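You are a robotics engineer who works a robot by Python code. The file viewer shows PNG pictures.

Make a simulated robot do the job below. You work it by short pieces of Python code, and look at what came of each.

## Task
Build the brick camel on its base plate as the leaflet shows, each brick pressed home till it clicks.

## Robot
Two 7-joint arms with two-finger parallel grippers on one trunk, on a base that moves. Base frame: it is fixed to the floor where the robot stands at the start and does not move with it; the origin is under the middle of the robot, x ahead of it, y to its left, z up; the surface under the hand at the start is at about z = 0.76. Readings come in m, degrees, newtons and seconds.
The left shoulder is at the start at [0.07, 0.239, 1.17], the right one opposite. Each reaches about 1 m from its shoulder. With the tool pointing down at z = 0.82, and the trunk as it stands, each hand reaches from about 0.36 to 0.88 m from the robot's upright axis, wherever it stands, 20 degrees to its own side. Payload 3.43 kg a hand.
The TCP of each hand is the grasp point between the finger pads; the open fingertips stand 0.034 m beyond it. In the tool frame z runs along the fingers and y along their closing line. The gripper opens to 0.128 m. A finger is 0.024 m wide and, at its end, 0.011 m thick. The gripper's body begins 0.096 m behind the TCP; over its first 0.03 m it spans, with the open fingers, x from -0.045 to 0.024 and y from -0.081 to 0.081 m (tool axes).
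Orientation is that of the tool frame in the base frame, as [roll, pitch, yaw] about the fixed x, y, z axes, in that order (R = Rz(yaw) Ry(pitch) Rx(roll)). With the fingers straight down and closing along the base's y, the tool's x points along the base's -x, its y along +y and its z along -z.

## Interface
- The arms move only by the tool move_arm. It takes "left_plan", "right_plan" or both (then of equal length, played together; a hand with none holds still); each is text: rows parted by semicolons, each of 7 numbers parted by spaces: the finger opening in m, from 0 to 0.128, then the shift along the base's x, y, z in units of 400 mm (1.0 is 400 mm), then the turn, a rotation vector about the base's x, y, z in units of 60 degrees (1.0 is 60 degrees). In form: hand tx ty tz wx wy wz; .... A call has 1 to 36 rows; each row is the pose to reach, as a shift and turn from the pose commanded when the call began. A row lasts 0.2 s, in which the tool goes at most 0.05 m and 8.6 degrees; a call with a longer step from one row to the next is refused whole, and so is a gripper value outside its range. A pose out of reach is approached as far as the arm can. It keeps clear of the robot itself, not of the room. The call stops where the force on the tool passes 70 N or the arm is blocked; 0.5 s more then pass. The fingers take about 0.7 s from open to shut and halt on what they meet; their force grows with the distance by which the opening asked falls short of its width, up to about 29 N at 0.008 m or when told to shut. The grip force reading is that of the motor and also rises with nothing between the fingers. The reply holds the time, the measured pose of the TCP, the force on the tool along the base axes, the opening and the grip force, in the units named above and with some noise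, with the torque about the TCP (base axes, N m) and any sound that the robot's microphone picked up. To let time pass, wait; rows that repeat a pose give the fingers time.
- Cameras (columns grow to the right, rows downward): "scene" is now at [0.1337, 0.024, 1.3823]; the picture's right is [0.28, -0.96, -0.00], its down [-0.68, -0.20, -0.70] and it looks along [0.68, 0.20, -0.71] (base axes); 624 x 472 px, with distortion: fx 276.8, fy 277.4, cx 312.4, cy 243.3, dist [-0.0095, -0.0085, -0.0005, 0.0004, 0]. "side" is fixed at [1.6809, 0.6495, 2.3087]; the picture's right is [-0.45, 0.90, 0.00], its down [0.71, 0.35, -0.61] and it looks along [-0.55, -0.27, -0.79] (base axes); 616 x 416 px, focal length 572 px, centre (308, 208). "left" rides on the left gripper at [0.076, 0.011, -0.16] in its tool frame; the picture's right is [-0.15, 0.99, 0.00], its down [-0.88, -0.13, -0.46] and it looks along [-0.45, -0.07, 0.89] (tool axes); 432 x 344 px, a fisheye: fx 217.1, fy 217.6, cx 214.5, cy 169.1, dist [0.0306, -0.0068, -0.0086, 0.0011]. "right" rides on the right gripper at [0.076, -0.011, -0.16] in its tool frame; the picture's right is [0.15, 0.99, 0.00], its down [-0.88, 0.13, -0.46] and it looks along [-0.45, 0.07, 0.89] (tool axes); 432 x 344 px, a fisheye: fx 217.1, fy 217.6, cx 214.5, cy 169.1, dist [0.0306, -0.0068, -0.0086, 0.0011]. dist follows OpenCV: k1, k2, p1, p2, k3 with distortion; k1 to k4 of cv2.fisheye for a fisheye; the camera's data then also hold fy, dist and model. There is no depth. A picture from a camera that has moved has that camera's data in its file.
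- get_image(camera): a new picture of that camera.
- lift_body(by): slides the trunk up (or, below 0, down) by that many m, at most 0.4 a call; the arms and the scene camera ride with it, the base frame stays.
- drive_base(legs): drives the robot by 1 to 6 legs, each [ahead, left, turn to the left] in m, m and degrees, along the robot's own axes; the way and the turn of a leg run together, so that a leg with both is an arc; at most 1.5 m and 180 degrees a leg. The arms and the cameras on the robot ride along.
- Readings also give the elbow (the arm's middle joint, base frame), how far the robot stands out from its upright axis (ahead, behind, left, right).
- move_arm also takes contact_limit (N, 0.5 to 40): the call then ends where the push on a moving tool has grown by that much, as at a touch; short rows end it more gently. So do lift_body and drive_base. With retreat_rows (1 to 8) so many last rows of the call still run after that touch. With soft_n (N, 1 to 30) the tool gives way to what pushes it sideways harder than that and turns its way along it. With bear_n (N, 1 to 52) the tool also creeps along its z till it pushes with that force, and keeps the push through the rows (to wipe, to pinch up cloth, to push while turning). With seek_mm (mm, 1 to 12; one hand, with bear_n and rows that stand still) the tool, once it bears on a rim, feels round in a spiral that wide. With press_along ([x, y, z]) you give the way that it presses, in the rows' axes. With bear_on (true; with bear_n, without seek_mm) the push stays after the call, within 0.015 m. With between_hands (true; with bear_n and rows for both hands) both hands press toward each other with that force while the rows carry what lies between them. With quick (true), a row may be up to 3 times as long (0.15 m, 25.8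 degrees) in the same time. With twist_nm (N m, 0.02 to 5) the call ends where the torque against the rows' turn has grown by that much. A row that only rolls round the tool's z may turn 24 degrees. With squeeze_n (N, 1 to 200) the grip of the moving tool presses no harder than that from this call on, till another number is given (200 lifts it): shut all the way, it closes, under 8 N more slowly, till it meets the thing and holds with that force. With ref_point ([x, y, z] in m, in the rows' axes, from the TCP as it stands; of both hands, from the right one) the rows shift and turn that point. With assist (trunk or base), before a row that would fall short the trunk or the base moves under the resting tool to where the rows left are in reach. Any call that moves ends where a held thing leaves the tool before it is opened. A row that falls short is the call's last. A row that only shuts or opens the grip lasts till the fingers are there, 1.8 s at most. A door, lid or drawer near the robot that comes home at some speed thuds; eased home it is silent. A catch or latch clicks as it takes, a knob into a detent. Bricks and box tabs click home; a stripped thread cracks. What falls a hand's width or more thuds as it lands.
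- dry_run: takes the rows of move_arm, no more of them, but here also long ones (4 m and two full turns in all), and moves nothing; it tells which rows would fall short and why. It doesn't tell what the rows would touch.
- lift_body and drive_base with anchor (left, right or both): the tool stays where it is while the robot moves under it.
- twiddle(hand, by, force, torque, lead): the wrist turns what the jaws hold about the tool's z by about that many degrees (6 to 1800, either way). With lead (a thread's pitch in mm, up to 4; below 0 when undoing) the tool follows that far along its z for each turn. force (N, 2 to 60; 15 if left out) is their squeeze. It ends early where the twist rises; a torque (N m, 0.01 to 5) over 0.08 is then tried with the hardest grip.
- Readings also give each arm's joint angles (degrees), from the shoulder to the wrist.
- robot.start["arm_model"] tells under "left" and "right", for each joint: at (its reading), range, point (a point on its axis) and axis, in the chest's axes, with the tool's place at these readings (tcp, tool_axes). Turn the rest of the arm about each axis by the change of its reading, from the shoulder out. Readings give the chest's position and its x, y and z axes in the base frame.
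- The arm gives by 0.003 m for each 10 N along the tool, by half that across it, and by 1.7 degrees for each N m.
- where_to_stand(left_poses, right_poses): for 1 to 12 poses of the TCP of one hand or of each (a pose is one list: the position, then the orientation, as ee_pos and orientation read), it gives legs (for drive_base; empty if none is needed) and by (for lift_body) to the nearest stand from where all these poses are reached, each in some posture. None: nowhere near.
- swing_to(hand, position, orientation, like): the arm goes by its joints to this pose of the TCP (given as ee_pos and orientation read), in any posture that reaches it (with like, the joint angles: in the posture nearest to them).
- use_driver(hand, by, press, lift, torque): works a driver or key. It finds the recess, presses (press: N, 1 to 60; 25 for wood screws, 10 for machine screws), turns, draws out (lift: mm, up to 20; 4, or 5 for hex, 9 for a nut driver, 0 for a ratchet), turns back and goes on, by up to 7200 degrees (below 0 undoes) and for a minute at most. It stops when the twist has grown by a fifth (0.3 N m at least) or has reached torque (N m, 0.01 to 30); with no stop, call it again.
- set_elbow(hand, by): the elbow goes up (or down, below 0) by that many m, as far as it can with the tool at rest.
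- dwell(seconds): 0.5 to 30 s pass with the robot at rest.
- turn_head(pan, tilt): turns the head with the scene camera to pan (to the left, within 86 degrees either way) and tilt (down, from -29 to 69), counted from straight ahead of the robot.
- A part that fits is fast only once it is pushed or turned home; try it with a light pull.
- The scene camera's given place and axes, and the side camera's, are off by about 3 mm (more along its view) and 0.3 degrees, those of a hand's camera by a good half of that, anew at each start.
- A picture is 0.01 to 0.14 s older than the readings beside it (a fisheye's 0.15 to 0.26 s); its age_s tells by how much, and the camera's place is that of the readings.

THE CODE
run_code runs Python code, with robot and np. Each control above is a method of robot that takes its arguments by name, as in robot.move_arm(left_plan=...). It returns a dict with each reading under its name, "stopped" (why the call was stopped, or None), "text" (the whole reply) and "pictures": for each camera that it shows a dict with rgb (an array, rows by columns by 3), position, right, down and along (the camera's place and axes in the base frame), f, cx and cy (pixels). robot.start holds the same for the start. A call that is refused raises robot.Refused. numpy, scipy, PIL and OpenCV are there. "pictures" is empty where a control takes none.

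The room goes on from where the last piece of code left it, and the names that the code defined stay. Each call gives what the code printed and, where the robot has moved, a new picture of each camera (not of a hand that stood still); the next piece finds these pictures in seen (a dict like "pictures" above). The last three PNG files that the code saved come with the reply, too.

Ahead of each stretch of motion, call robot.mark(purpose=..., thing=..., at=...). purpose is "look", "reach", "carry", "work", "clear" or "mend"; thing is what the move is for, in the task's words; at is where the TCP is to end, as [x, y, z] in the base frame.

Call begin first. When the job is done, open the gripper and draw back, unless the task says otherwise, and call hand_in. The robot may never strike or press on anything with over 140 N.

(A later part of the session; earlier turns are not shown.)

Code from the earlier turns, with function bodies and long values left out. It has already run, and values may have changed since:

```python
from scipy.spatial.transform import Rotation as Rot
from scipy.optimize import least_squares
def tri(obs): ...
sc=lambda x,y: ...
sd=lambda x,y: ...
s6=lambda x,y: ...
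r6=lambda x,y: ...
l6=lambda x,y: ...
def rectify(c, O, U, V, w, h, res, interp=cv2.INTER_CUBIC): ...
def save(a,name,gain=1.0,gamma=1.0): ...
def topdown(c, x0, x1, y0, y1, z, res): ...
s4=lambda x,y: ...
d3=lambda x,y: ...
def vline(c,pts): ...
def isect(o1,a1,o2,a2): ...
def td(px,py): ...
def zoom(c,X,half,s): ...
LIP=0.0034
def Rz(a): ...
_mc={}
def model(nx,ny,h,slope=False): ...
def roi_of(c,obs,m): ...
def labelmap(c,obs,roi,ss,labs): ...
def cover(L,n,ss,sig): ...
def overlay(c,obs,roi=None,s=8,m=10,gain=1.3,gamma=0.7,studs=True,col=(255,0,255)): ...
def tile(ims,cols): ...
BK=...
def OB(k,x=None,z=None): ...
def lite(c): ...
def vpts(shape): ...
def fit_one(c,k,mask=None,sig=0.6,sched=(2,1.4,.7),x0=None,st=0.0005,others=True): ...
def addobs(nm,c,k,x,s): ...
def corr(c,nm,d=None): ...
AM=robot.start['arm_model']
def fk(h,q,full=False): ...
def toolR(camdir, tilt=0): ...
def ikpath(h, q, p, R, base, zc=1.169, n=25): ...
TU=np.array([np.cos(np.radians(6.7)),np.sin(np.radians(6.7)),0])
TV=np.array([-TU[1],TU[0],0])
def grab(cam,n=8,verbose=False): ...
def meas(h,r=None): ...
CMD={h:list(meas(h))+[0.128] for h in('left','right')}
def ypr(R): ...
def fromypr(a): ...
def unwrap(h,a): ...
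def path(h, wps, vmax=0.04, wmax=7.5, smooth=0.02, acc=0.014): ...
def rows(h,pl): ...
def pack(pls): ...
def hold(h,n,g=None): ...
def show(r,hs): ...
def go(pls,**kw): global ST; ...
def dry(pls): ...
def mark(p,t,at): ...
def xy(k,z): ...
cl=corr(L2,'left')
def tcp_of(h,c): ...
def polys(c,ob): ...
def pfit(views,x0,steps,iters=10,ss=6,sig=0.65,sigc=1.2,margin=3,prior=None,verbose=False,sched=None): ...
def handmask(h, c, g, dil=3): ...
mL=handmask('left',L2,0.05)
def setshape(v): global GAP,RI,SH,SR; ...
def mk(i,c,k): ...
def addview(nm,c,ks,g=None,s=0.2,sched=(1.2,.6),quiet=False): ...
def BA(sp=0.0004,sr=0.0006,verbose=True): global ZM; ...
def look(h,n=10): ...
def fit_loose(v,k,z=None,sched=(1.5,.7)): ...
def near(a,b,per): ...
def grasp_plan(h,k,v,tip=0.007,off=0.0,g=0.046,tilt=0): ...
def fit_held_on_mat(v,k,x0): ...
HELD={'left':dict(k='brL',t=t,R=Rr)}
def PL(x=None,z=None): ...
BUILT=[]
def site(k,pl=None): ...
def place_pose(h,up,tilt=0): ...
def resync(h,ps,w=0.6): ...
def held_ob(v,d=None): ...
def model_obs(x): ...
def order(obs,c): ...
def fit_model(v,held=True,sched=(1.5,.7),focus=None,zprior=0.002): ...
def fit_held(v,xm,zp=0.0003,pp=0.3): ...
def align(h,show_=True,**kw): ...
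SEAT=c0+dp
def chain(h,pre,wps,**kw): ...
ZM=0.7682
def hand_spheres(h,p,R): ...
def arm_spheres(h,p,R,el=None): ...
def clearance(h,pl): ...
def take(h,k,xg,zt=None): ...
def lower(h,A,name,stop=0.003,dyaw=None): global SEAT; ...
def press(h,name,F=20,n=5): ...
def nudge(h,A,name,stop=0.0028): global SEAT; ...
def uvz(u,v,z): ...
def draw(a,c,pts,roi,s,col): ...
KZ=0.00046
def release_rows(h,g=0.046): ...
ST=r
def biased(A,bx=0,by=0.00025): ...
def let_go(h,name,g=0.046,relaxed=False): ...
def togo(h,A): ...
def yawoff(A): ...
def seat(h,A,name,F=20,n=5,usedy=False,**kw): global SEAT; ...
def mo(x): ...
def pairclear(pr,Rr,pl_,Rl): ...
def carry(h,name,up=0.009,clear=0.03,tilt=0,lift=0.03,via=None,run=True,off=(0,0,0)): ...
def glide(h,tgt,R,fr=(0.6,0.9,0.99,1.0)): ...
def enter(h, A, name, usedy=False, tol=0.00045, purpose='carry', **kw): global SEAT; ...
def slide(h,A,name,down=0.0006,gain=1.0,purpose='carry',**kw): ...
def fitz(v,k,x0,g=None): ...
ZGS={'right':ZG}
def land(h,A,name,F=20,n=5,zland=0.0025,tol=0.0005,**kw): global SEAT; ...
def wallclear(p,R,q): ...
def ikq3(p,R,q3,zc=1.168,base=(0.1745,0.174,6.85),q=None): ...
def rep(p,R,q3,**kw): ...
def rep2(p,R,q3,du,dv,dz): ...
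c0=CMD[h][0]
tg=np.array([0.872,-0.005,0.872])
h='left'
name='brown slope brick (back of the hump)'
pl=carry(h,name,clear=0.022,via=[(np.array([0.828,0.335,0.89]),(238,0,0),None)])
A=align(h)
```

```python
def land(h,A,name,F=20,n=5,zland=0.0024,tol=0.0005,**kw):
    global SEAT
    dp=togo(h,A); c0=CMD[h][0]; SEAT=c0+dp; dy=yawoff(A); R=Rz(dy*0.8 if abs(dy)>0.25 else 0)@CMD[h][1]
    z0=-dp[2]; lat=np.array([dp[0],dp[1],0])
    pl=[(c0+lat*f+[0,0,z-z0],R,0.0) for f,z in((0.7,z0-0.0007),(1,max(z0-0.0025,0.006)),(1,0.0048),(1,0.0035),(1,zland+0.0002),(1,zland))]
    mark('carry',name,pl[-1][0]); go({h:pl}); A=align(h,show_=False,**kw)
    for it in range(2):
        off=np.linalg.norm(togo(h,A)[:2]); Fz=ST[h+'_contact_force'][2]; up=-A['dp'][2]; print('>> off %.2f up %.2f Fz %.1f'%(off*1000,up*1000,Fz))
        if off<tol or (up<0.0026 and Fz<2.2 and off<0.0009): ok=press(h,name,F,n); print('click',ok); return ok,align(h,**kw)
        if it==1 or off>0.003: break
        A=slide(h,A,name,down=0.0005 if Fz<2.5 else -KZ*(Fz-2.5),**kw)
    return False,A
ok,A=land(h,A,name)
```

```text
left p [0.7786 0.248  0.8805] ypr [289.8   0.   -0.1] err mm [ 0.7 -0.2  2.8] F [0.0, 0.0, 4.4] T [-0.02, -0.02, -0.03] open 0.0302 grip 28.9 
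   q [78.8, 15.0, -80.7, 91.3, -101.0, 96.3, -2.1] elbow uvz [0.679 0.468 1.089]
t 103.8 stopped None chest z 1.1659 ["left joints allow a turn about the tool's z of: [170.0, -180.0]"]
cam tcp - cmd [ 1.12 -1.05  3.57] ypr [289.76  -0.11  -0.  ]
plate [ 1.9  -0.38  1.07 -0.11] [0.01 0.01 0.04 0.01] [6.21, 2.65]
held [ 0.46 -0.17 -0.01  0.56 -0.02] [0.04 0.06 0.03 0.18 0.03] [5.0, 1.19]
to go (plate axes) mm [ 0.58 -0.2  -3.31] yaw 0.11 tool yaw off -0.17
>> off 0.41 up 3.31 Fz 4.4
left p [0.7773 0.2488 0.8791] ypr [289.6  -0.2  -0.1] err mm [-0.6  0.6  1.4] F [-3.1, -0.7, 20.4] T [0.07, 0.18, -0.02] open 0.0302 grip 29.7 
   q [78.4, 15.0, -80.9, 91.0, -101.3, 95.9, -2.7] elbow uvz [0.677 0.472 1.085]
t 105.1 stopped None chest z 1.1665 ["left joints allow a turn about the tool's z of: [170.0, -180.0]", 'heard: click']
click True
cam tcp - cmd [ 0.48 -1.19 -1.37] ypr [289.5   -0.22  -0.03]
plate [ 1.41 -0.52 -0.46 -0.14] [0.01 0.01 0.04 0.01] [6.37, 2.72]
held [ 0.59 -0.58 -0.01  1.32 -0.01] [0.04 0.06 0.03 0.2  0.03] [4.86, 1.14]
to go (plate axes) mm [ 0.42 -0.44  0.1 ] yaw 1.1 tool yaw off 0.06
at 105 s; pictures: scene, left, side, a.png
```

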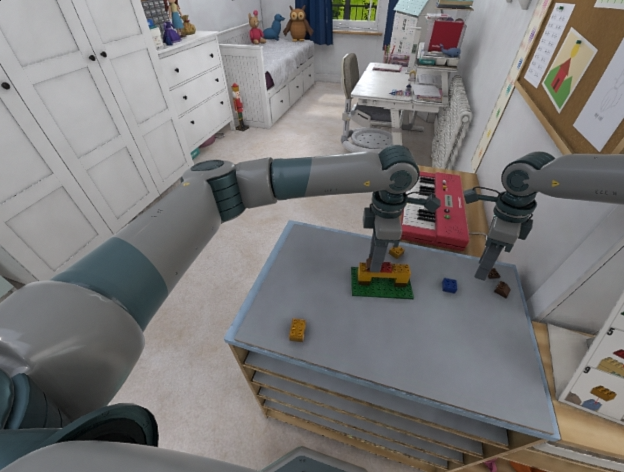

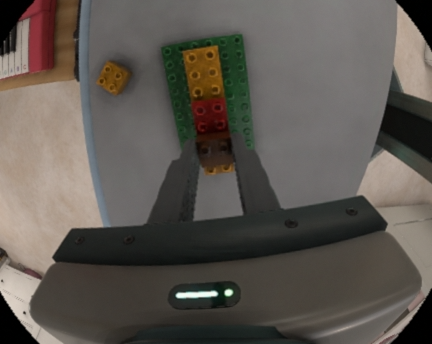

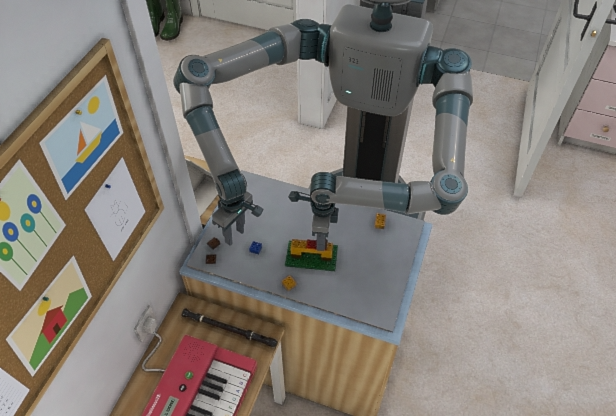

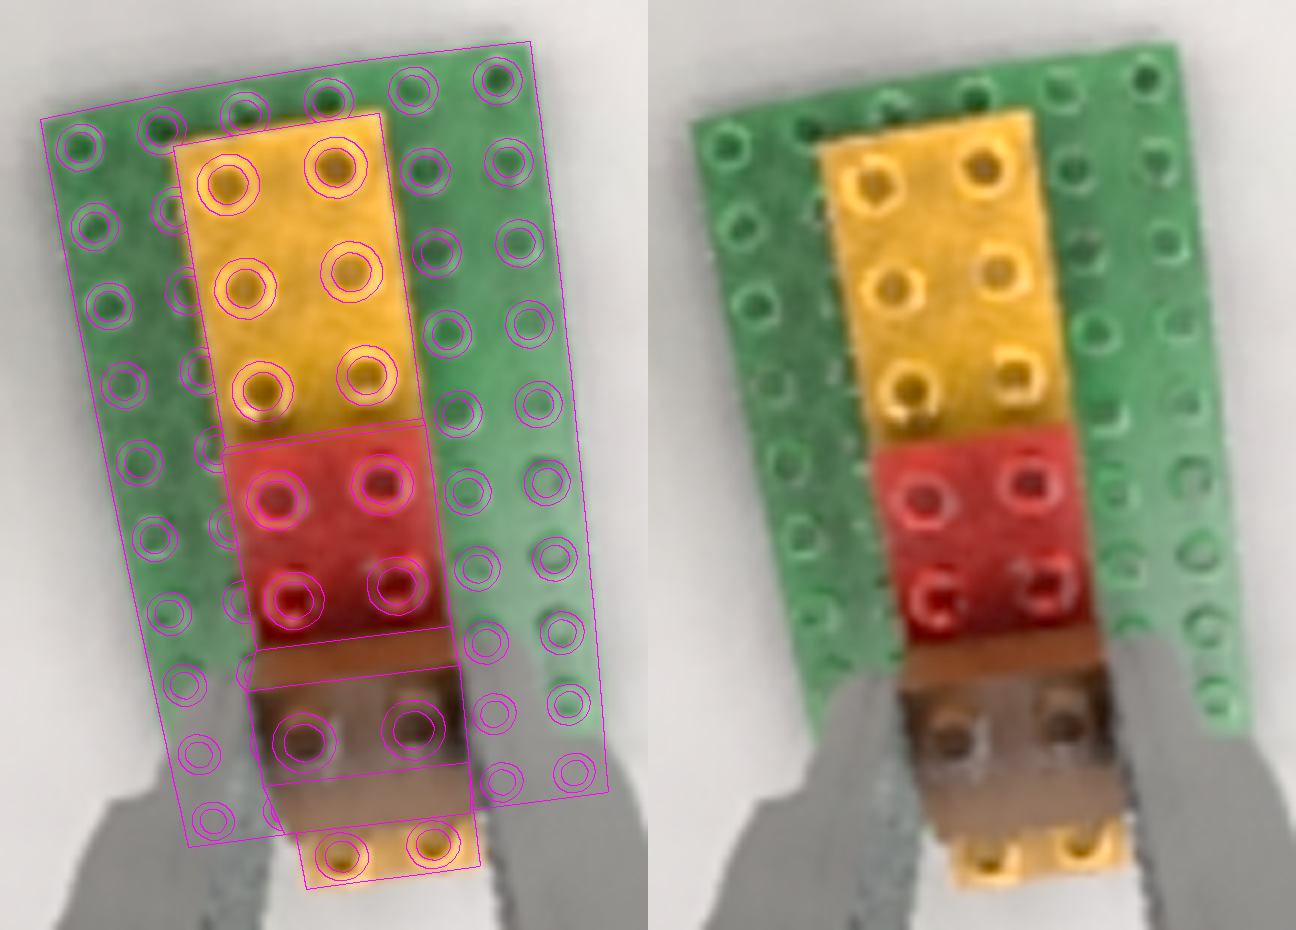

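```python
h='left'; let_go(h,name); c0=CMD[h][0]
tg=xy('y23',0.855)+Rz(196)@[-0.006,0,0]; pl=path(h,[(c0+[0,0,0.032],None,None),(c0*0.5+tg*0.5+[0,0,0.04],(245,0,0),0.05),(tg+[0.012,-0.006,0.02],(200,0,0),0.05),(tg,(196.1,0,0),0.05)],wmax=8); clearance(h,pl)
mark('reach','yellow 2x3 brick (head)',tg); r=go({h:pl})
mark('reach','brown slope brick (front of the hump)',CMD['right'][0])
r=robot.lift_body(by=0.2,anchor='both'); ST=r; show(r,['left','right'])
```

```text
left p [0.7779 0.2489 0.8779] ypr [289.5  -0.1  -0.1] err mm [-0.   0.7 -0.6] F [0.3, -0.3, -0.2] T [0.0, -0.03, -0.01] open 0.0455 grip 0.0 
   q [78.5, 15.2, -80.9, 91.4, -101.3, 96.0, -2.5] elbow uvz [0.679 0.474 1.086]
t 106.0 stopped None chest z 1.1661 ["left joints allow a turn about the tool's z of: [170.0, -180.0]"]
clearance to other arm 0.045, wall 0.291, leaflet 0.304
left p [0.5747 0.3664 0.8546] ypr [196.2   0.    0.2] err mm [ 0.8 -0.4 -0.4] F [-0.2, -0.1, -0.9] T [-0.02, -0.02, -0.02] open 0.0494 grip 0.0 
   q [74.7, 38.9, -86.0, 134.5, -102.7, 94.1, -75.9] elbow uvz [0.607 0.634 1.076]
t 110.3 stopped None chest z 1.1651 ["left joints allow a turn about the tool's z of: [100.0, -250.0]"]
left p [0.5746 0.3667 0.8534] ypr [196.2  -0.1   0.2] err mm [ 0.7 -0.1 -1.6] F [-0.2, -0.5, 0.4] T [-0.03, 0.0, 0.01] open 0.0494 grip 0.1 
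   q [57.5, 37.0, -97.8, 118.7, -126.6, 79.6, -83.7] elbow uvz [0.564 0.623 1.17 ]
right p [ 0.8724 -0.0038  0.8713] ypr [80.1  5.1 -0.2] err mm [ 0.4  1.2 -0.7] F [-0.8, -0.7, 1.1] T [-0.01, 0.0, -0.01] open 0.0437 grip 0.0 
   q [85.6, 25.9, -127.7, 72.9, -84.2, 55.4, -26.2] elbow uvz [ 0.658 -0.25   1.316]
t 113.8 stopped None chest z 1.3667 []
at 114 s; pictures: scene, left, side
```

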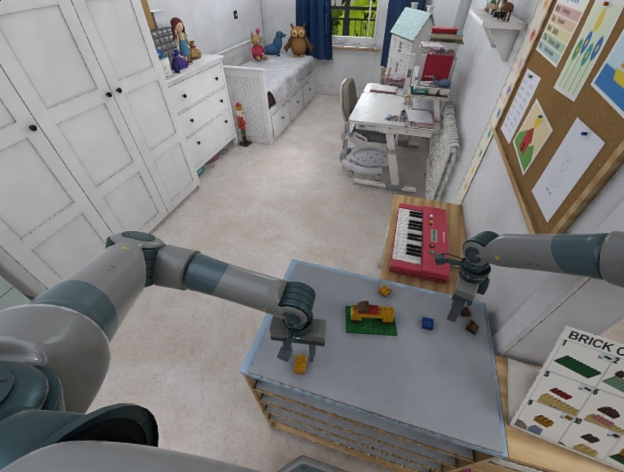

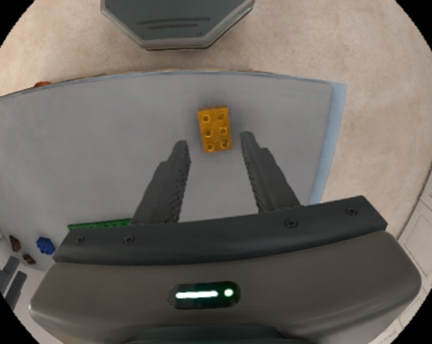

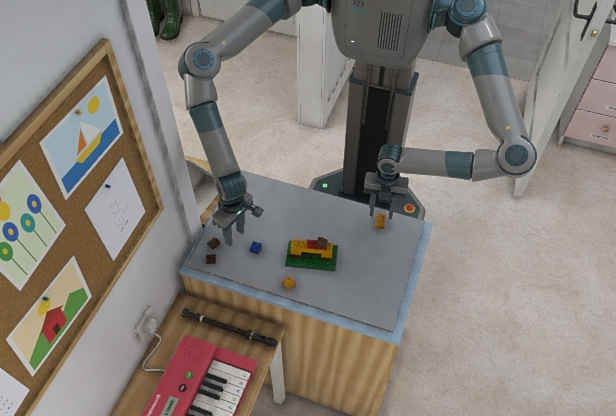

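```python
def ikpath(h,q,p,R,base,zc=None,n=25):
    zc=ST['chest position'][2] if zc is None else zc
    C=Rz(base[2]); o=np.array([base[0],base[1],zc])+C@[0.0065,0,0]; p=C.T@(p-o); R=C.T@R; q=np.array(q,float)
    p0,R0_=fk(h,q); rv=Rot.from_matrix(R@R0_.T).as_rotvec(); lo,hi=np.array(AM[h]['range']).T
    for s in list(np.linspace(0,1,n)[1:])+[1]*4:
        pt=p0+(p-p0)*s; Rt=Rot.from_rotvec(rv*s).as_matrix()@R0_
        for _ in range(2):
            a,b,P_,A_=fk(h,q,True); J=np.vstack([np.cross(A_,a-P_).T,A_.T]); e=np.r_[pt-a,Rot.from_matrix(Rt@b.T).as_rotvec()]
            q=np.clip(q+np.degrees(J.T@np.linalg.solve(J@J.T+1e-5*np.eye(6),e)),lo,hi)
    a,b,P_,A_=fk(h,q,True)
    return q,np.linalg.norm(a-p),P_@C.T+o
h='right'; v=look(h); q=ST['right_joint angles']
for tl in(10,12,14):
    R=toolR(71.2,tl); p=xy('slR',0.774)-0.034*R[:,2]; print(tl,wallclear(p,R,q),wallclear(p-0.036*R[:,2],R,q)[0])
TILT=13
R=toolR(71.2,TILT); tg=xy('slR',0.774)+Rz(71.2)@[-0.001,0,0]-0.07*R[:,2]
pl=path(h,[(tg+[0,0.008,0.008],(72,TILT-1,0),0.043),(tg,(71.2,TILT,0),0.043)],vmax=0.025,wmax=5); pl+=[pl[-1]]; dry({h:pl})
```

```text
10 ('forearm axis-casing 0.054 leaflet 0.127 body 0.026', array([  77.,   25., -128.,   56.,  -81.,   56.,  -31.]), array([ 0.651, -0.244,  1.259])) forearm axis-casing 0.051 leaflet 0.153 body 0.031
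12 ('forearm axis-casing 0.061 leaflet 0.133 body 0.030', array([  77.,   23., -129.,   54.,  -81.,   58.,  -31.]), array([ 0.655, -0.234,  1.256])) forearm axis-casing 0.058 leaflet 0.159 body 0.037
14 ('forearm axis-casing 0.067 leaflet 0.138 body 0.034', array([  77.,   22., -129.,   53.,  -81.,   60.,  -31.]), array([ 0.657, -0.224,  1.254])) forearm axis-casing 0.065 leaflet 0.164 body 0.042
{'right': 6} every row is in reach
at 114 s; pictures: scene, side
```

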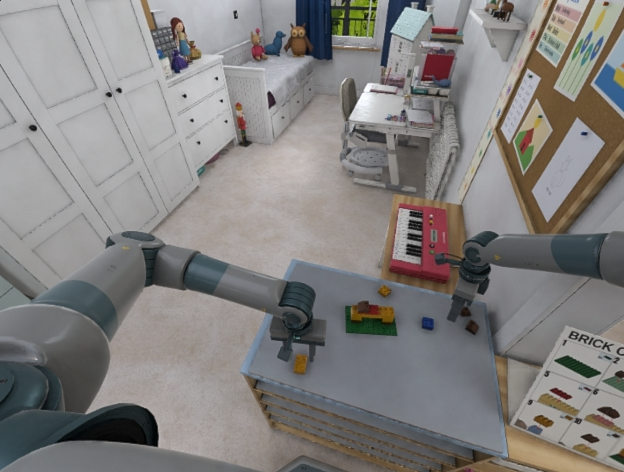

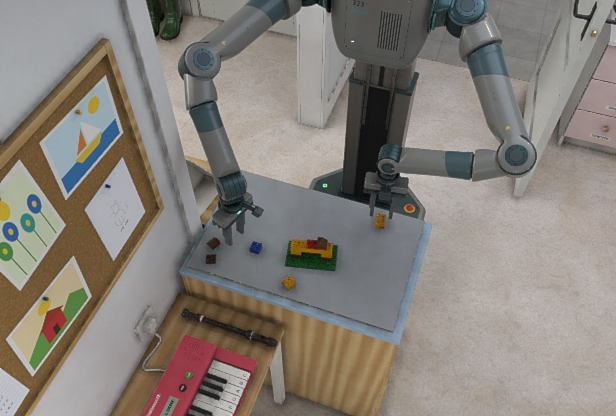

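```python
name='brown slope brick (front of the hump)'
pl[-2]=(tg-0.001*R[:,2],pl[-1][1],0.043)
mark('reach',name,tg); r=go({h:pl})
v=look(h); resync(h,[v['p'],meas(h)[0]],0.5); print(wallclear(*meas(h),ST['right_joint angles']))
# lip height of the slope, from the left hand's earlier close picture
def withlip(x):
    global LIP
    LIP=x[3]; return cl,[OB('slL',x[:3])]
print(pfit([(withlip,mL,['slL'])],np.r_[BK['slL'][1:4],0.0034],[3e-4,3e-4,1,8e-4],sched=[1.2,.6])); LIP=0.0034; _mc.clear()
x=fit_loose(v,'plB'); pl,tgt,xg=grasp_plan(h,'slR',v,tip=0.006,off=-0.0005,g=0.042,tilt=TILT)
a=np.ascontiguousarray(overlay(v['cc'],[OB('slR',xg)],roi=(150,100,330,240),s=7,gain=1.8))
T=tgt+v['p']-CMD[h][0]
for s in(1,-1): draw(a,v['cc'],[T+pl[-1][1]@[x_,s*y_,0.034] for x_,y_ in((-.012,.021),(.012,.021),(.012,.032),(-.012,.032),(-.012,.021))],np.array([150,100]),7,(255,0,0))
for u_ in(0.813,0.877): draw(a,v['cc'],[uvz(u_,-0.256,z) for z in np.linspace(0.76,0.9,10)],np.array([150,100]),7,(0,0,255))
save(a,'a.png')
```

```text
right p [ 0.8914 -0.0715  0.8421] ypr [71.3 12.9  0.1] err mm [-0.2  1.5 -0.1] F [0.3, 0.9, 0.6] T [0.01, 0.0, 0.04] open 0.0437 grip 0.0 
   q [79.8, 25.3, -125.3, 59.8, -84.5, 62.4, -27.4] elbow uvz [ 0.652 -0.246  1.28 ]
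t 115.2 stopped None chest z 1.3679 ["right joints allow a turn about the tool's z of: [200.0, -140.0]"]
resync [-0.2464  0.7549 -0.1617]
('forearm axis-casing 0.060 leaflet 0.157 body 0.040', array([  79.,   25., -125.,   58.,  -84.,   63.,  -28.]), array([ 0.656, -0.243,  1.276]))
(array([ 0.8656,  0.3896, 15.2607,  0.0064]), array([0.    , 0.    , 0.1102, 0.0001]), [2.54, 0.46])
fit plB [ 0.76 -2.17 -0.06] [3.44, 0.67]
fit slR [-0.22 -0.27 -0.05] [3.51, 0.69]
shift [ -1.8339  -8.94   -34.7156] turn -0.261322876108423
at 115 s; pictures: scene, right, side, a.png
```

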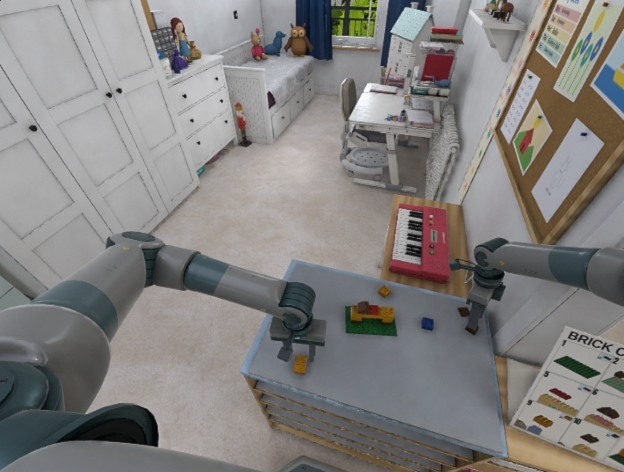

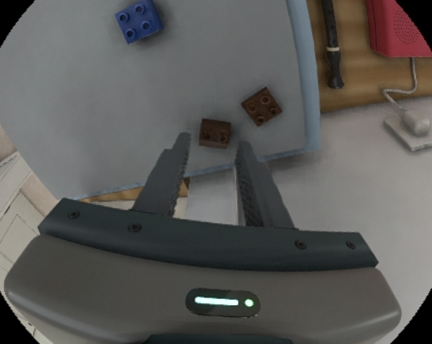

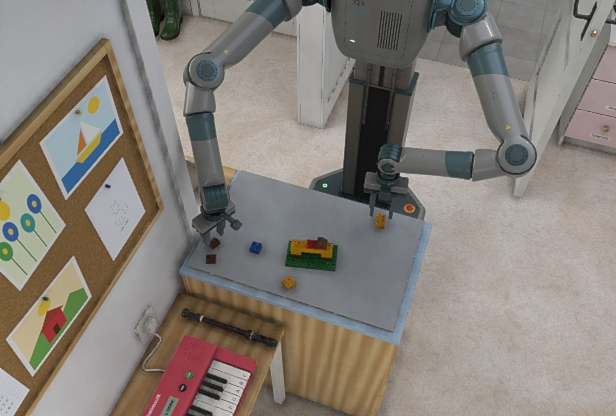

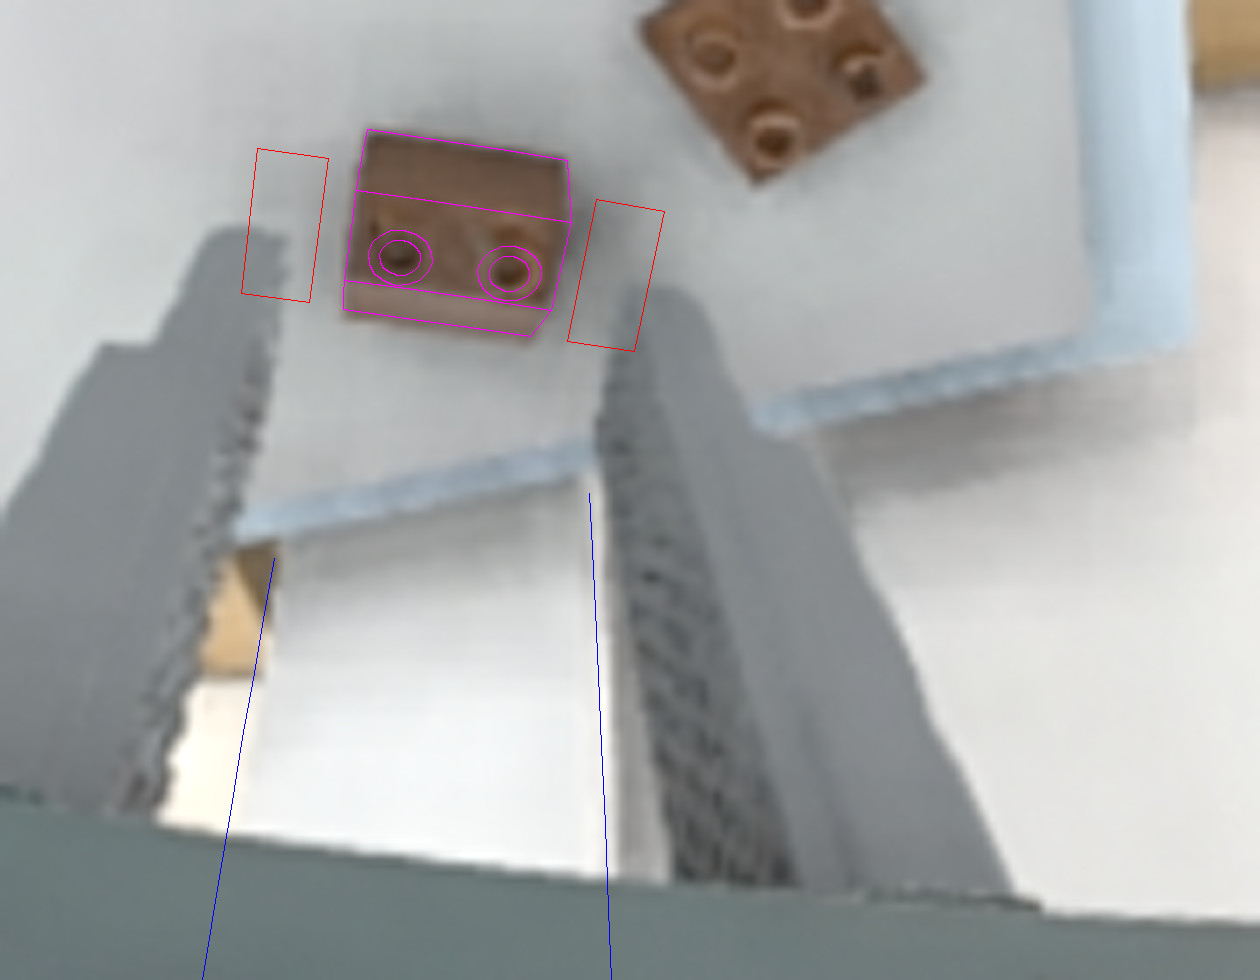

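```python
LIP=0.0064; _mc.clear()
pl,tgt,xg=grasp_plan(h,'slR',v,tip=0.0068,off=-0.0015,g=0.042,tilt=TILT)
mark('reach',name,tgt); r=go({h:pl+[(pl[-1][0],pl[-1][1],0.0)]})
v=take(h,'slR',xg,zt=(CMD[h][0][2]*2+meas(h)[0][2]+look(h)['p'][2])/4-ZM-0.001); print(wallclear(*meas(h),ST['right_joint angles']))
H=HELD[h]; print('tip centre in brick frame',H['R'].T@(np.array([0,0,0.034])-H['t'])*1000)
```

```text
fit slR [-0.15 -0.09  0.13] [2.81, 0.58]
shift [ -2.0988  -9.702  -33.9156] turn -0.08460412818573104
right p [ 0.8898 -0.082   0.8078] ypr [71.2 13.1  0.1] err mm [ 0.6 -0.  -0.3] F [-0.6, 0.2, 0.2] T [0.01, 0.03, -0.02] open 0.0307 grip 29.2 
   q [75.7, 24.0, -124.6, 54.1, -84.3, 60.7, -30.5] elbow uvz [ 0.649 -0.235  1.253]
t 116.8 stopped None chest z 1.3679 ["right joints allow a turn about the tool's z of: [200.0, -140.0]"]
cam tcp - cmd [ 0.82 -0.51 -1.1 ] read [ 0.59 -0.01 -0.33]
moved [ 1.74 -1.5   0.19] in tool [ 2.49  0.51 39.  ] rel yaw 179.84 [3.05, 0.67]
('forearm axis-casing 0.061 leaflet 0.130 body 0.030', array([  75.,   24., -125.,   53.,  -84.,   61.,  -31.]), array([ 0.652, -0.235,  1.248]))
tip centre in brick frame [ 1.3057 -0.5014  5.433 ]
at 117 s; pictures: scene, right, side, b.png
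```

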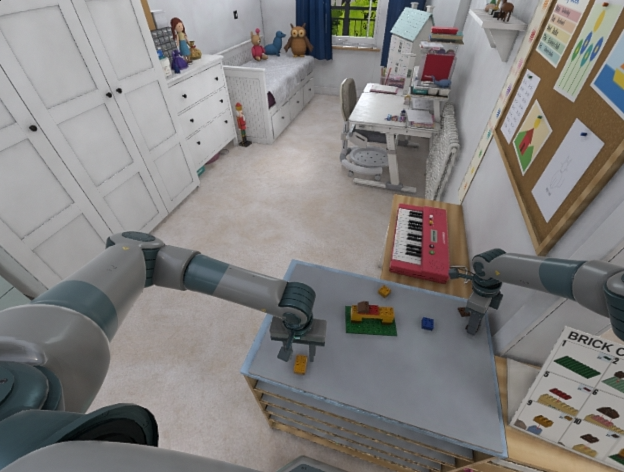

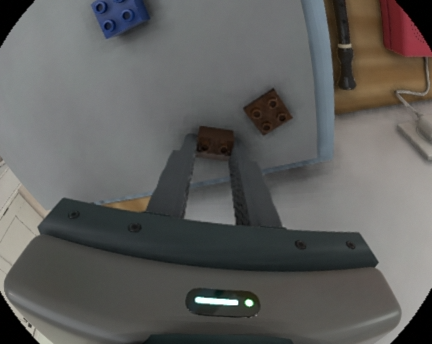

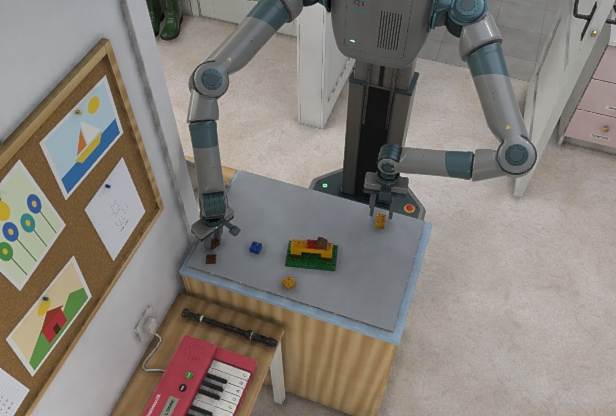

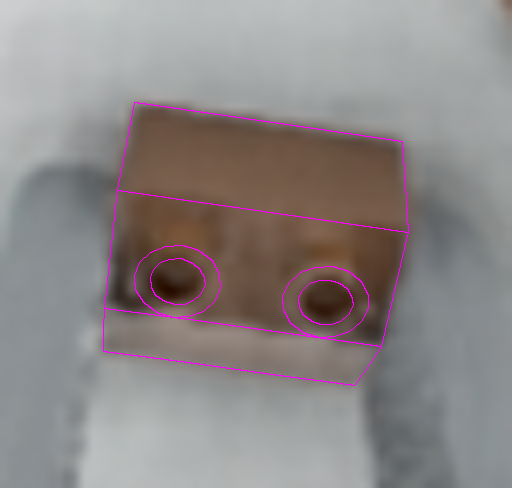

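```python
print(ypr(v['R'])); BK['plate'][1:4]=[0.7886,0.2192,-70.38]
pl=carry(h,name,clear=0.022,tilt=TILT,off=Rz(-70.4)@[0.005,0,0],via=[(np.array([0.855,0.04,0.895]),(88,TILT,0),None)],run=False)
for p_,R_,g_ in pl: print(p_,ypr(R_).round(1))
dry({h:pl})
```

```text
[71.3969 12.9275  0.1691]
clearance to other arm 0.071, wall 0.020, leaflet 0.091
[ 0.8902 -0.0791  0.8211] [71.1 13.   0. ]
[ 0.8883 -0.0657  0.8423] [72.6 13.   0. ]
[ 0.8779 -0.0329  0.8587] [77.4 13.  -0. ]
[ 0.8676 -0.      0.875 ] [82.2 13.   0. ]
[0.8572 0.0329 0.8914] [87. 13.  0.]
[0.8445 0.0681 0.8964] [91.4 13.   0. ]
[0.8312 0.1038 0.8982] [95.7 13.  -0. ]
[0.8178 0.1395 0.9001] [99.9 13.   0. ]
[0.8048 0.1745 0.9018] [104.1  13.    0. ]
[0.795  0.2007 0.9032] [107.3  13.   -0. ]
[0.7886 0.2178 0.9019] [109.3  13.    0. ]
[0.7877 0.2203 0.8932] [109.6  13.    0. ]
[0.7877 0.2203 0.8892] [109.6  13.    0. ]
[0.7877 0.2203 0.8872] [109.6  13.    0. ]
[0.7877 0.2203 0.8864] [109.6  13.    0. ]
[0.7877 0.2203 0.8862] [109.6  13.    0. ]
{'right': 16} every row is in reach
at 117 s; pictures: scene, side
```

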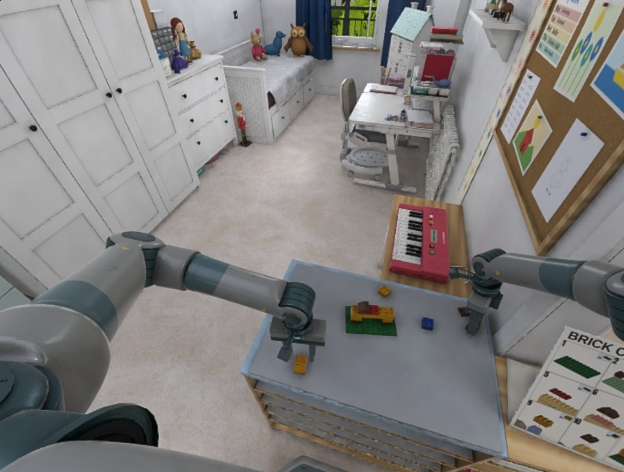

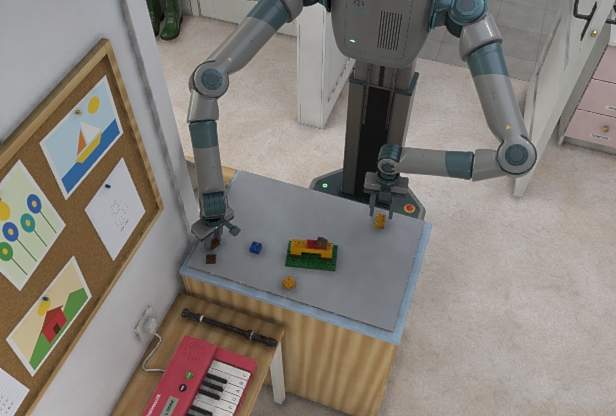

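```python
mark('carry',name,pl[-1][0]); go({h:pl}); A=align(h)
```

```text
right p [0.7888 0.2205 0.8843] ypr [109.5  12.8  -0.2] err mm [ 1.1  0.2 -1.9] F [0.5, 0.0, -0.5] T [0.02, 0.0, 0.0] open 0.0307 grip 29.3 
   q [83.2, 3.9, -121.8, 76.9, -96.3, 68.5, -24.7] elbow uvz [ 0.689 -0.086  1.3  ]
t 120.9 stopped None chest z 1.3681 ["right joints allow a turn about the tool's z of: [200.0, -140.0]"]
cam tcp - cmd [-0.13 -1.18  0.16] ypr [109.57  12.75  -0.04]
plate [-1.05 -1.96  2.47 -0.02] [0.01 0.02 0.04 0.01] [6.48, 2.26]
held [ 0.32  0.05  0.    0.57 -0.02] [0.04 0.06 0.03 0.2  0.03] [6.52, 1.25]
to go (plate axes) mm [-4.1  -1.2  -6.59] yaw 0.43 tool yaw off 0.04
at 121 s; pictures: scene, right, side, a.png
```

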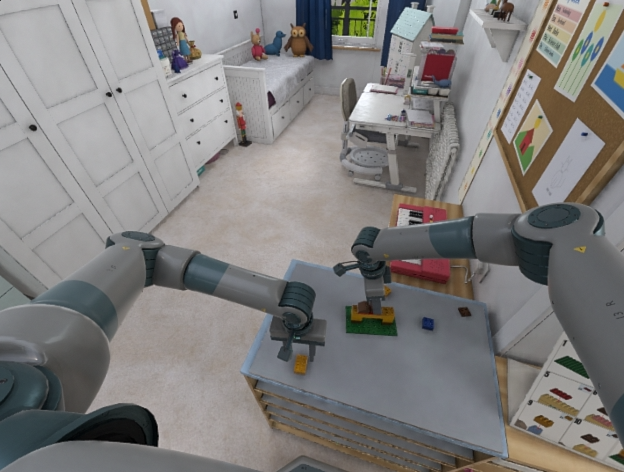

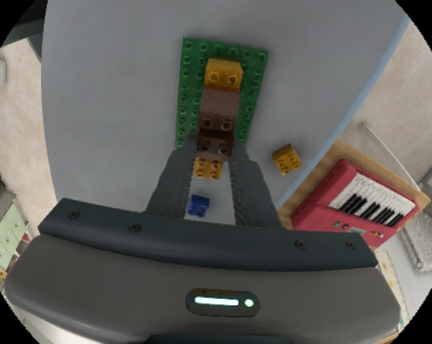

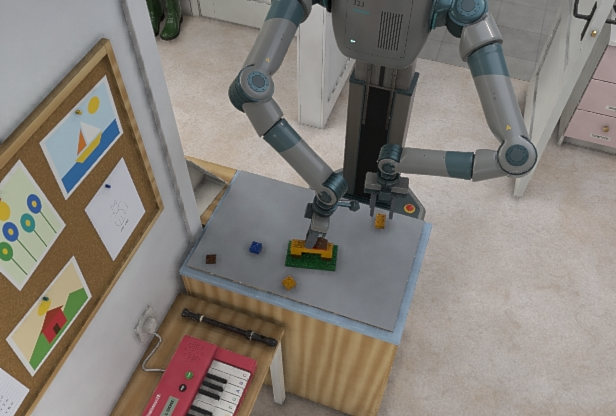

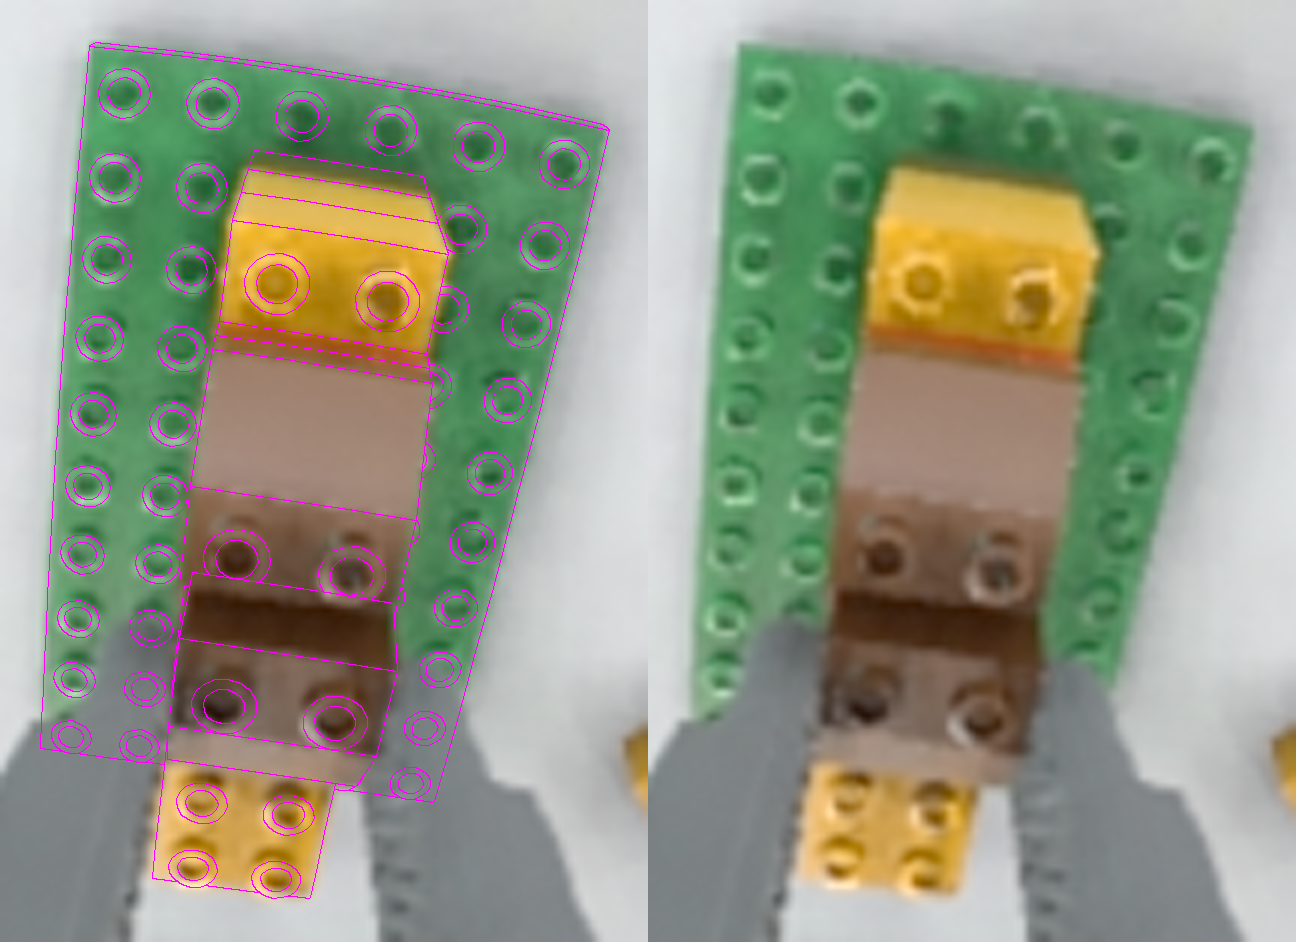

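```python
def stack(obs,ho,cc):
    o=order(obs,cc)
    if ho and ho[0]['name']=='slR': return [k for k in o if k['name']!='slL']+ho+[k for k in o if k['name']=='slL']
    return o+ho
def fit_model(v,held=True,sched=(1.5,.7),focus=None,zprior=0.002):
    cc=v['cc']; ho=[held_ob(v)] if held else []; m=handmask(v['h'],v['c'],v['g']+0.001,dil=2)
    x0=np.r_[BK['plate'][1:3],ZM,BK['plate'][3]]
    x,sd_,rms=pfit([(lambda x:(cc,stack(model_obs(x),ho,cc)),m,focus or ['plate']+BUILT)],x0,[3e-4,3e-4,6e-4,.25],sched=list(sched),ss=4,prior=[.02,.02,zprior,5])
    print('plate',((x-x0)*[1000,1000,1000,1]).round(2),(sd_*[1000,1000,1000,1]).round(2),rms); return x
def fit_held(v,xm,zp=0.0003,pp=0.3):
    cc=v['cc']; m=handmask(v['h'],v['c'],0.032,dil=1); bg=model_obs(xm); k=HELD[v['h']]['k']
    d,sd_,rms=pfit([(lambda d:(cc,stack(bg,[held_ob(v,d)],cc)),m,[k])],np.zeros(5),[3e-4,3e-4,6e-4,np.degrees(3e-4/(0.008*BK[k][0][0])),1.5],sched=[.7],prior=[.003,.001,zp*.1,1,pp*.1],margin=2)
    print('held',(d*[1000,1000,1000,1,1]).round(2),(sd_*[1000,1000,1000,1,1]).round(2),rms); return d
def align(h,show_=True,**kw):
    v=look(h); print('cam tcp - cmd',((v['p']-CMD[h][0])*1000).round(2),'ypr',unwrap(h,ypr(v['R'])).round(2))
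    xm=fit_model(v,**kw); d=fit_held(v,xm); ho=held_ob(v,d); obs=model_obs(xm); tg=site(HELD[h]['k'],obs[0])
    dp=tg['p']-ho['p']; ya=lambda R:np.degrees(np.arctan2(R[1,0],R[0,0])); dy=(ya(tg['R'])-ya(ho['R'])+45)%90-45
    print('to go (plate axes) mm',(dp@obs[0]['R']*1000).round(2),'yaw',round(dy,2),'tool yaw off',round((xm[3]-ypr(v['R'])[0]+45)%90-45,2))
    if show_:
        al=stack(obs,[ho],v['cc']); roi=roi_of(v['cc'],al,6); s=max(3,min(8,int(1000/(roi[3]-roi[1]))))
        save(tile([overlay(v['cc'],al,roi=roi,s=s,gain=1.9),overlay(v['cc'],[],roi=roi,s=s,gain=1.9)],2),'a.png')
    return dict(v=v,xm=xm,d=d,dp=dp,dy=dy,ho=ho)
def press(h,name,F=20,n=5):
    kw={'press_along':[0,0,-1]} if abs(ypr(CMD[h][1])[1])>1.5 else {}
    mark('work',name,SEAT); r=go({h:hold(h,n)},bear_n=F,**kw); return 'click' in r['text']
A=align(h,show_=False)
dp=togo(h,A); c0=CMD[h][0].copy(); SEAT=c0+dp; z0=-dp[2]; lat=np.array([dp[0],dp[1],0]); R=CMD[h][1]
pl=[(c0+lat*f+[0,0,z-z0],R,0.0) for f,z in((0.55,z0),(0.9,z0),(1,z0-0.0006),(1,0.0046),(1,0.0033),(1,0.0024),(1,0.0022))]
mark('carry',name,pl[-1][0]); go({h:pl}); A=align(h)
```

```text
cam tcp - cmd [-0.13 -1.18  0.16] ypr [109.57  12.75  -0.04]
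plate [-1.05 -1.99  2.47 -0.04] [0.01 0.02 0.04 0.01] [6.43, 2.25]
held [ 0.36  0.09 -0.01 -0.07  0.  ] [0.03 0.04 0.03 0.16 0.03] [5.59, 1.22]
to go (plate axes) mm [-4.03 -1.25 -6.59] yaw -0.22 tool yaw off 0.02
right p [0.7861 0.2256 0.8813] ypr [109.5  12.9  -0.2] err mm [ 0.7  1.7 -0.5] F [-0.1, -0.1, -0.5] T [-0.01, -0.01, 0.0] open 0.0307 grip 28.7 
   q [82.8, 3.3, -121.8, 76.6, -96.6, 68.5, -24.3] elbow uvz [ 0.687 -0.083  1.296]
t 122.5 stopped None chest z 1.3681 ["right joints allow a turn about the tool's z of: [200.0, -140.0]"]
cam tcp - cmd [-0.55 -0.36 -0.47] ypr [109.63  12.79  -0.01]
plate [-1.91 -0.5   0.34  0.07] [0.01 0.02 0.03 0.01] [6.36, 2.28]
held [ 0.37  0.15 -0.    0.62 -0.01] [0.03 0.05 0.03 0.19 0.03] [6.28, 1.15]
to go (plate axes) mm [-0.68 -0.58 -3.69] yaw 0.51 tool yaw off 0.07
at 122 s; pictures: scene, right, side, a.png
```

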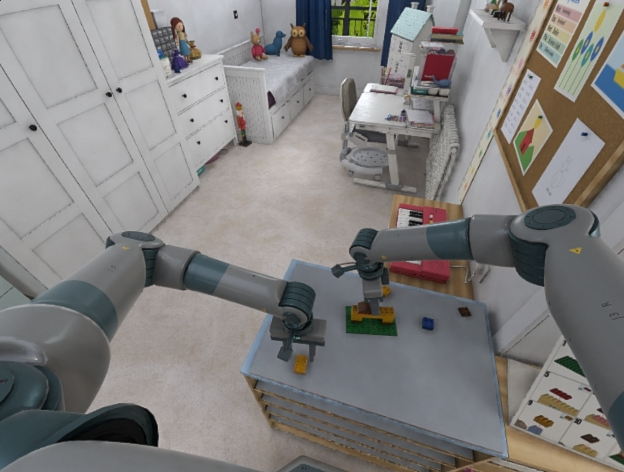

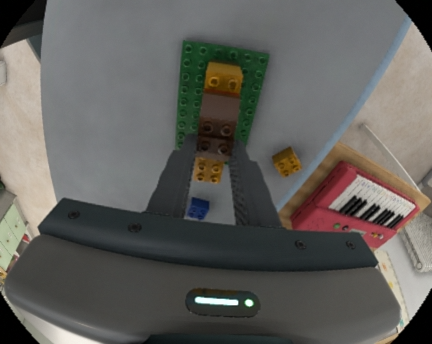

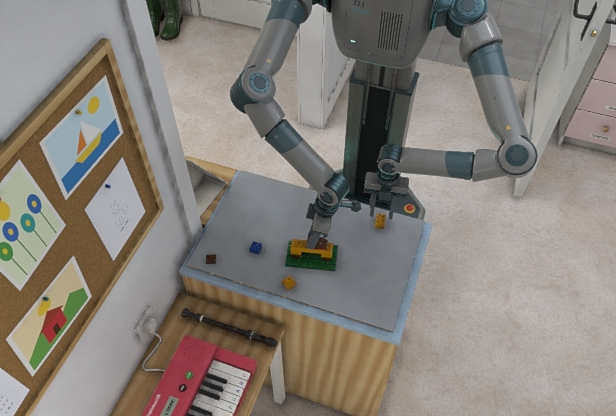

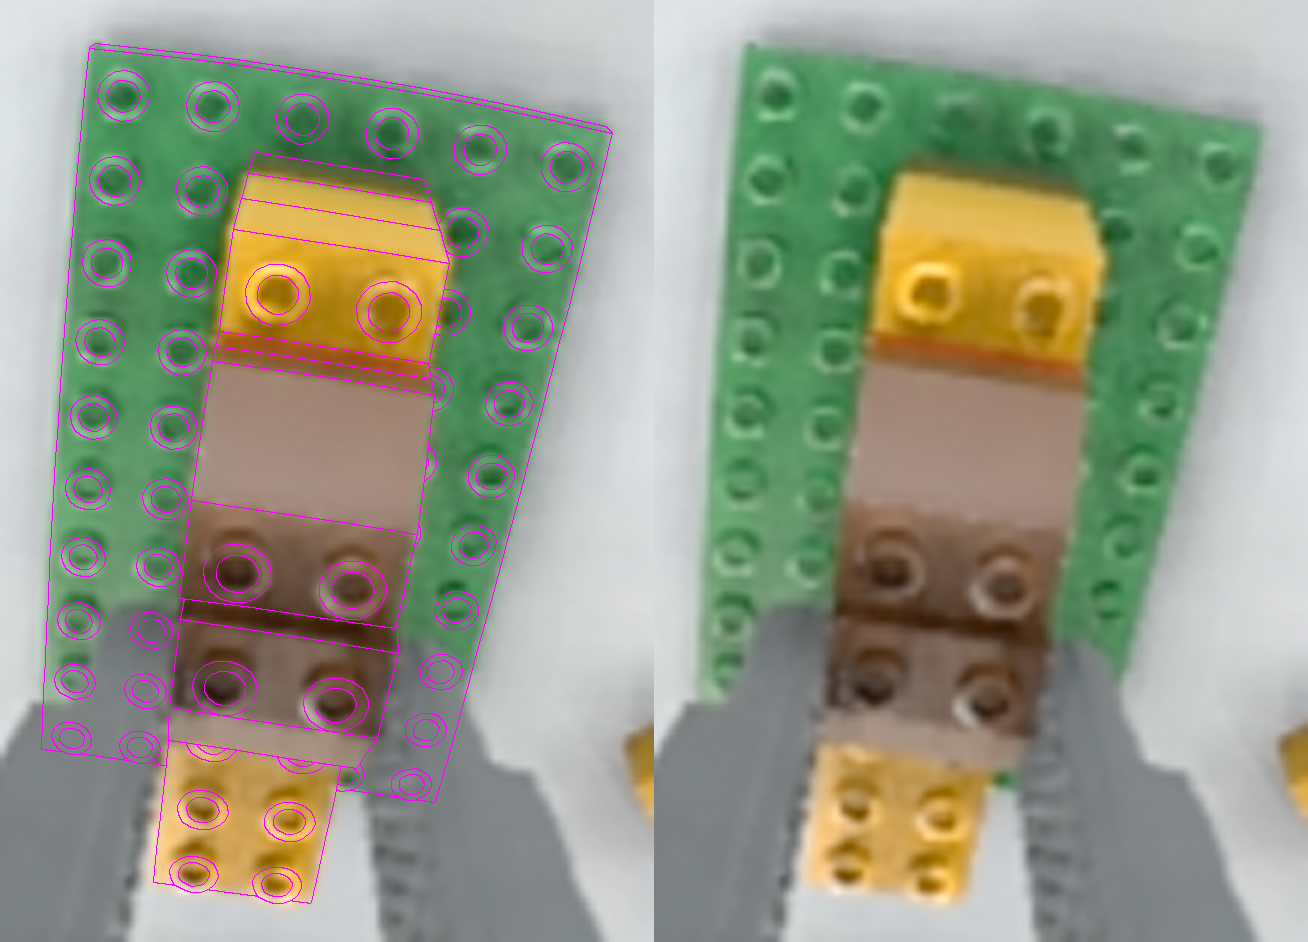

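```python
c0=CMD[h][0].copy(); lat=Rz(-70.4)@[-0.0007,-0.00025,0]
pl=[(c0+lat*f-[0,0,z],R,0.0) for f,z in((0.8,0.0002),(1,0.001),(1,0.0017),(1,0.0019))]
mark('carry',name,pl[-1][0]); go({h:pl}); A=align(h,show_=False)
```

```text
right p [0.7852 0.2239 0.8818] ypr [109.5  13.    0. ] err mm [ 0.2 -0.6  1.9] F [1.3, -0.8, 2.3] T [-0.07, 0.03, -0.04] open 0.0307 grip 29.3 
   q [82.7, 3.2, -121.8, 76.3, -96.5, 68.6, -24.4] elbow uvz [ 0.686 -0.083  1.296]
t 123.3 stopped None chest z 1.3681 ["right joints allow a turn about the tool's z of: [200.0, -140.0]"]
cam tcp - cmd [-0.53 -0.12  0.14] ypr [109.51  12.8   -0.03]
plate [-1.95  0.46  0.59 -0.12] [0.01 0.02 0.03 0.01] [6.39, 2.17]
held [ 0.33  0.23 -0.01 -0.26 -0.01] [0.04 0.05 0.03 0.19 0.03] [6.0, 1.21]
to go (plate axes) mm [-0.73 -0.24 -2.17] yaw -0.42 tool yaw off -0.0
at 123 s; pictures: scene, side
```

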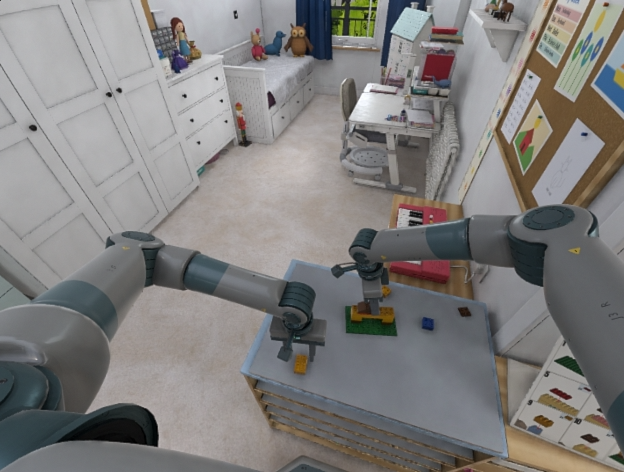

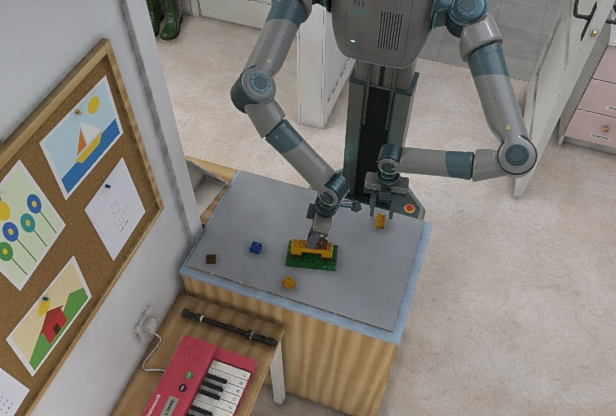

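```python
print('click',press(h,name,F=20,n=5)); A3=align(h)
```

```text
right p [0.7862 0.2249 0.8774] ypr [109.5  13.1   0.1] err mm [ 1.2  0.4 -2.5] F [-1.6, -4.2, 18.5] T [-0.11, 0.2, 0.01] open 0.0307 grip 28.6 
   q [82.1, 2.8, -121.8, 75.1, -96.4, 68.6, -25.1] elbow uvz [ 0.686 -0.081  1.294]
t 124.5 stopped None chest z 1.3685 ["right joints allow a turn about the tool's z of: [200.0, -140.0]", 'heard: click']
click True
cam tcp - cmd [ 0.18  0.36 -1.44] ypr [109.52  12.97   0.1 ]
plate [-1.28  0.92  2.77 -0.02] [0.01 0.02 0.03 0.01] [6.32, 2.08]
held [ 0.24  0.31 -0.01 -0.84 -0.01] [0.04 0.06 0.03 0.23 0.03] [6.46, 1.08]
to go (plate axes) mm [-0.94 -0.27  1.56] yaw -0.88 tool yaw off 0.07
at 125 s; pictures: scene, right, side, a.png
```

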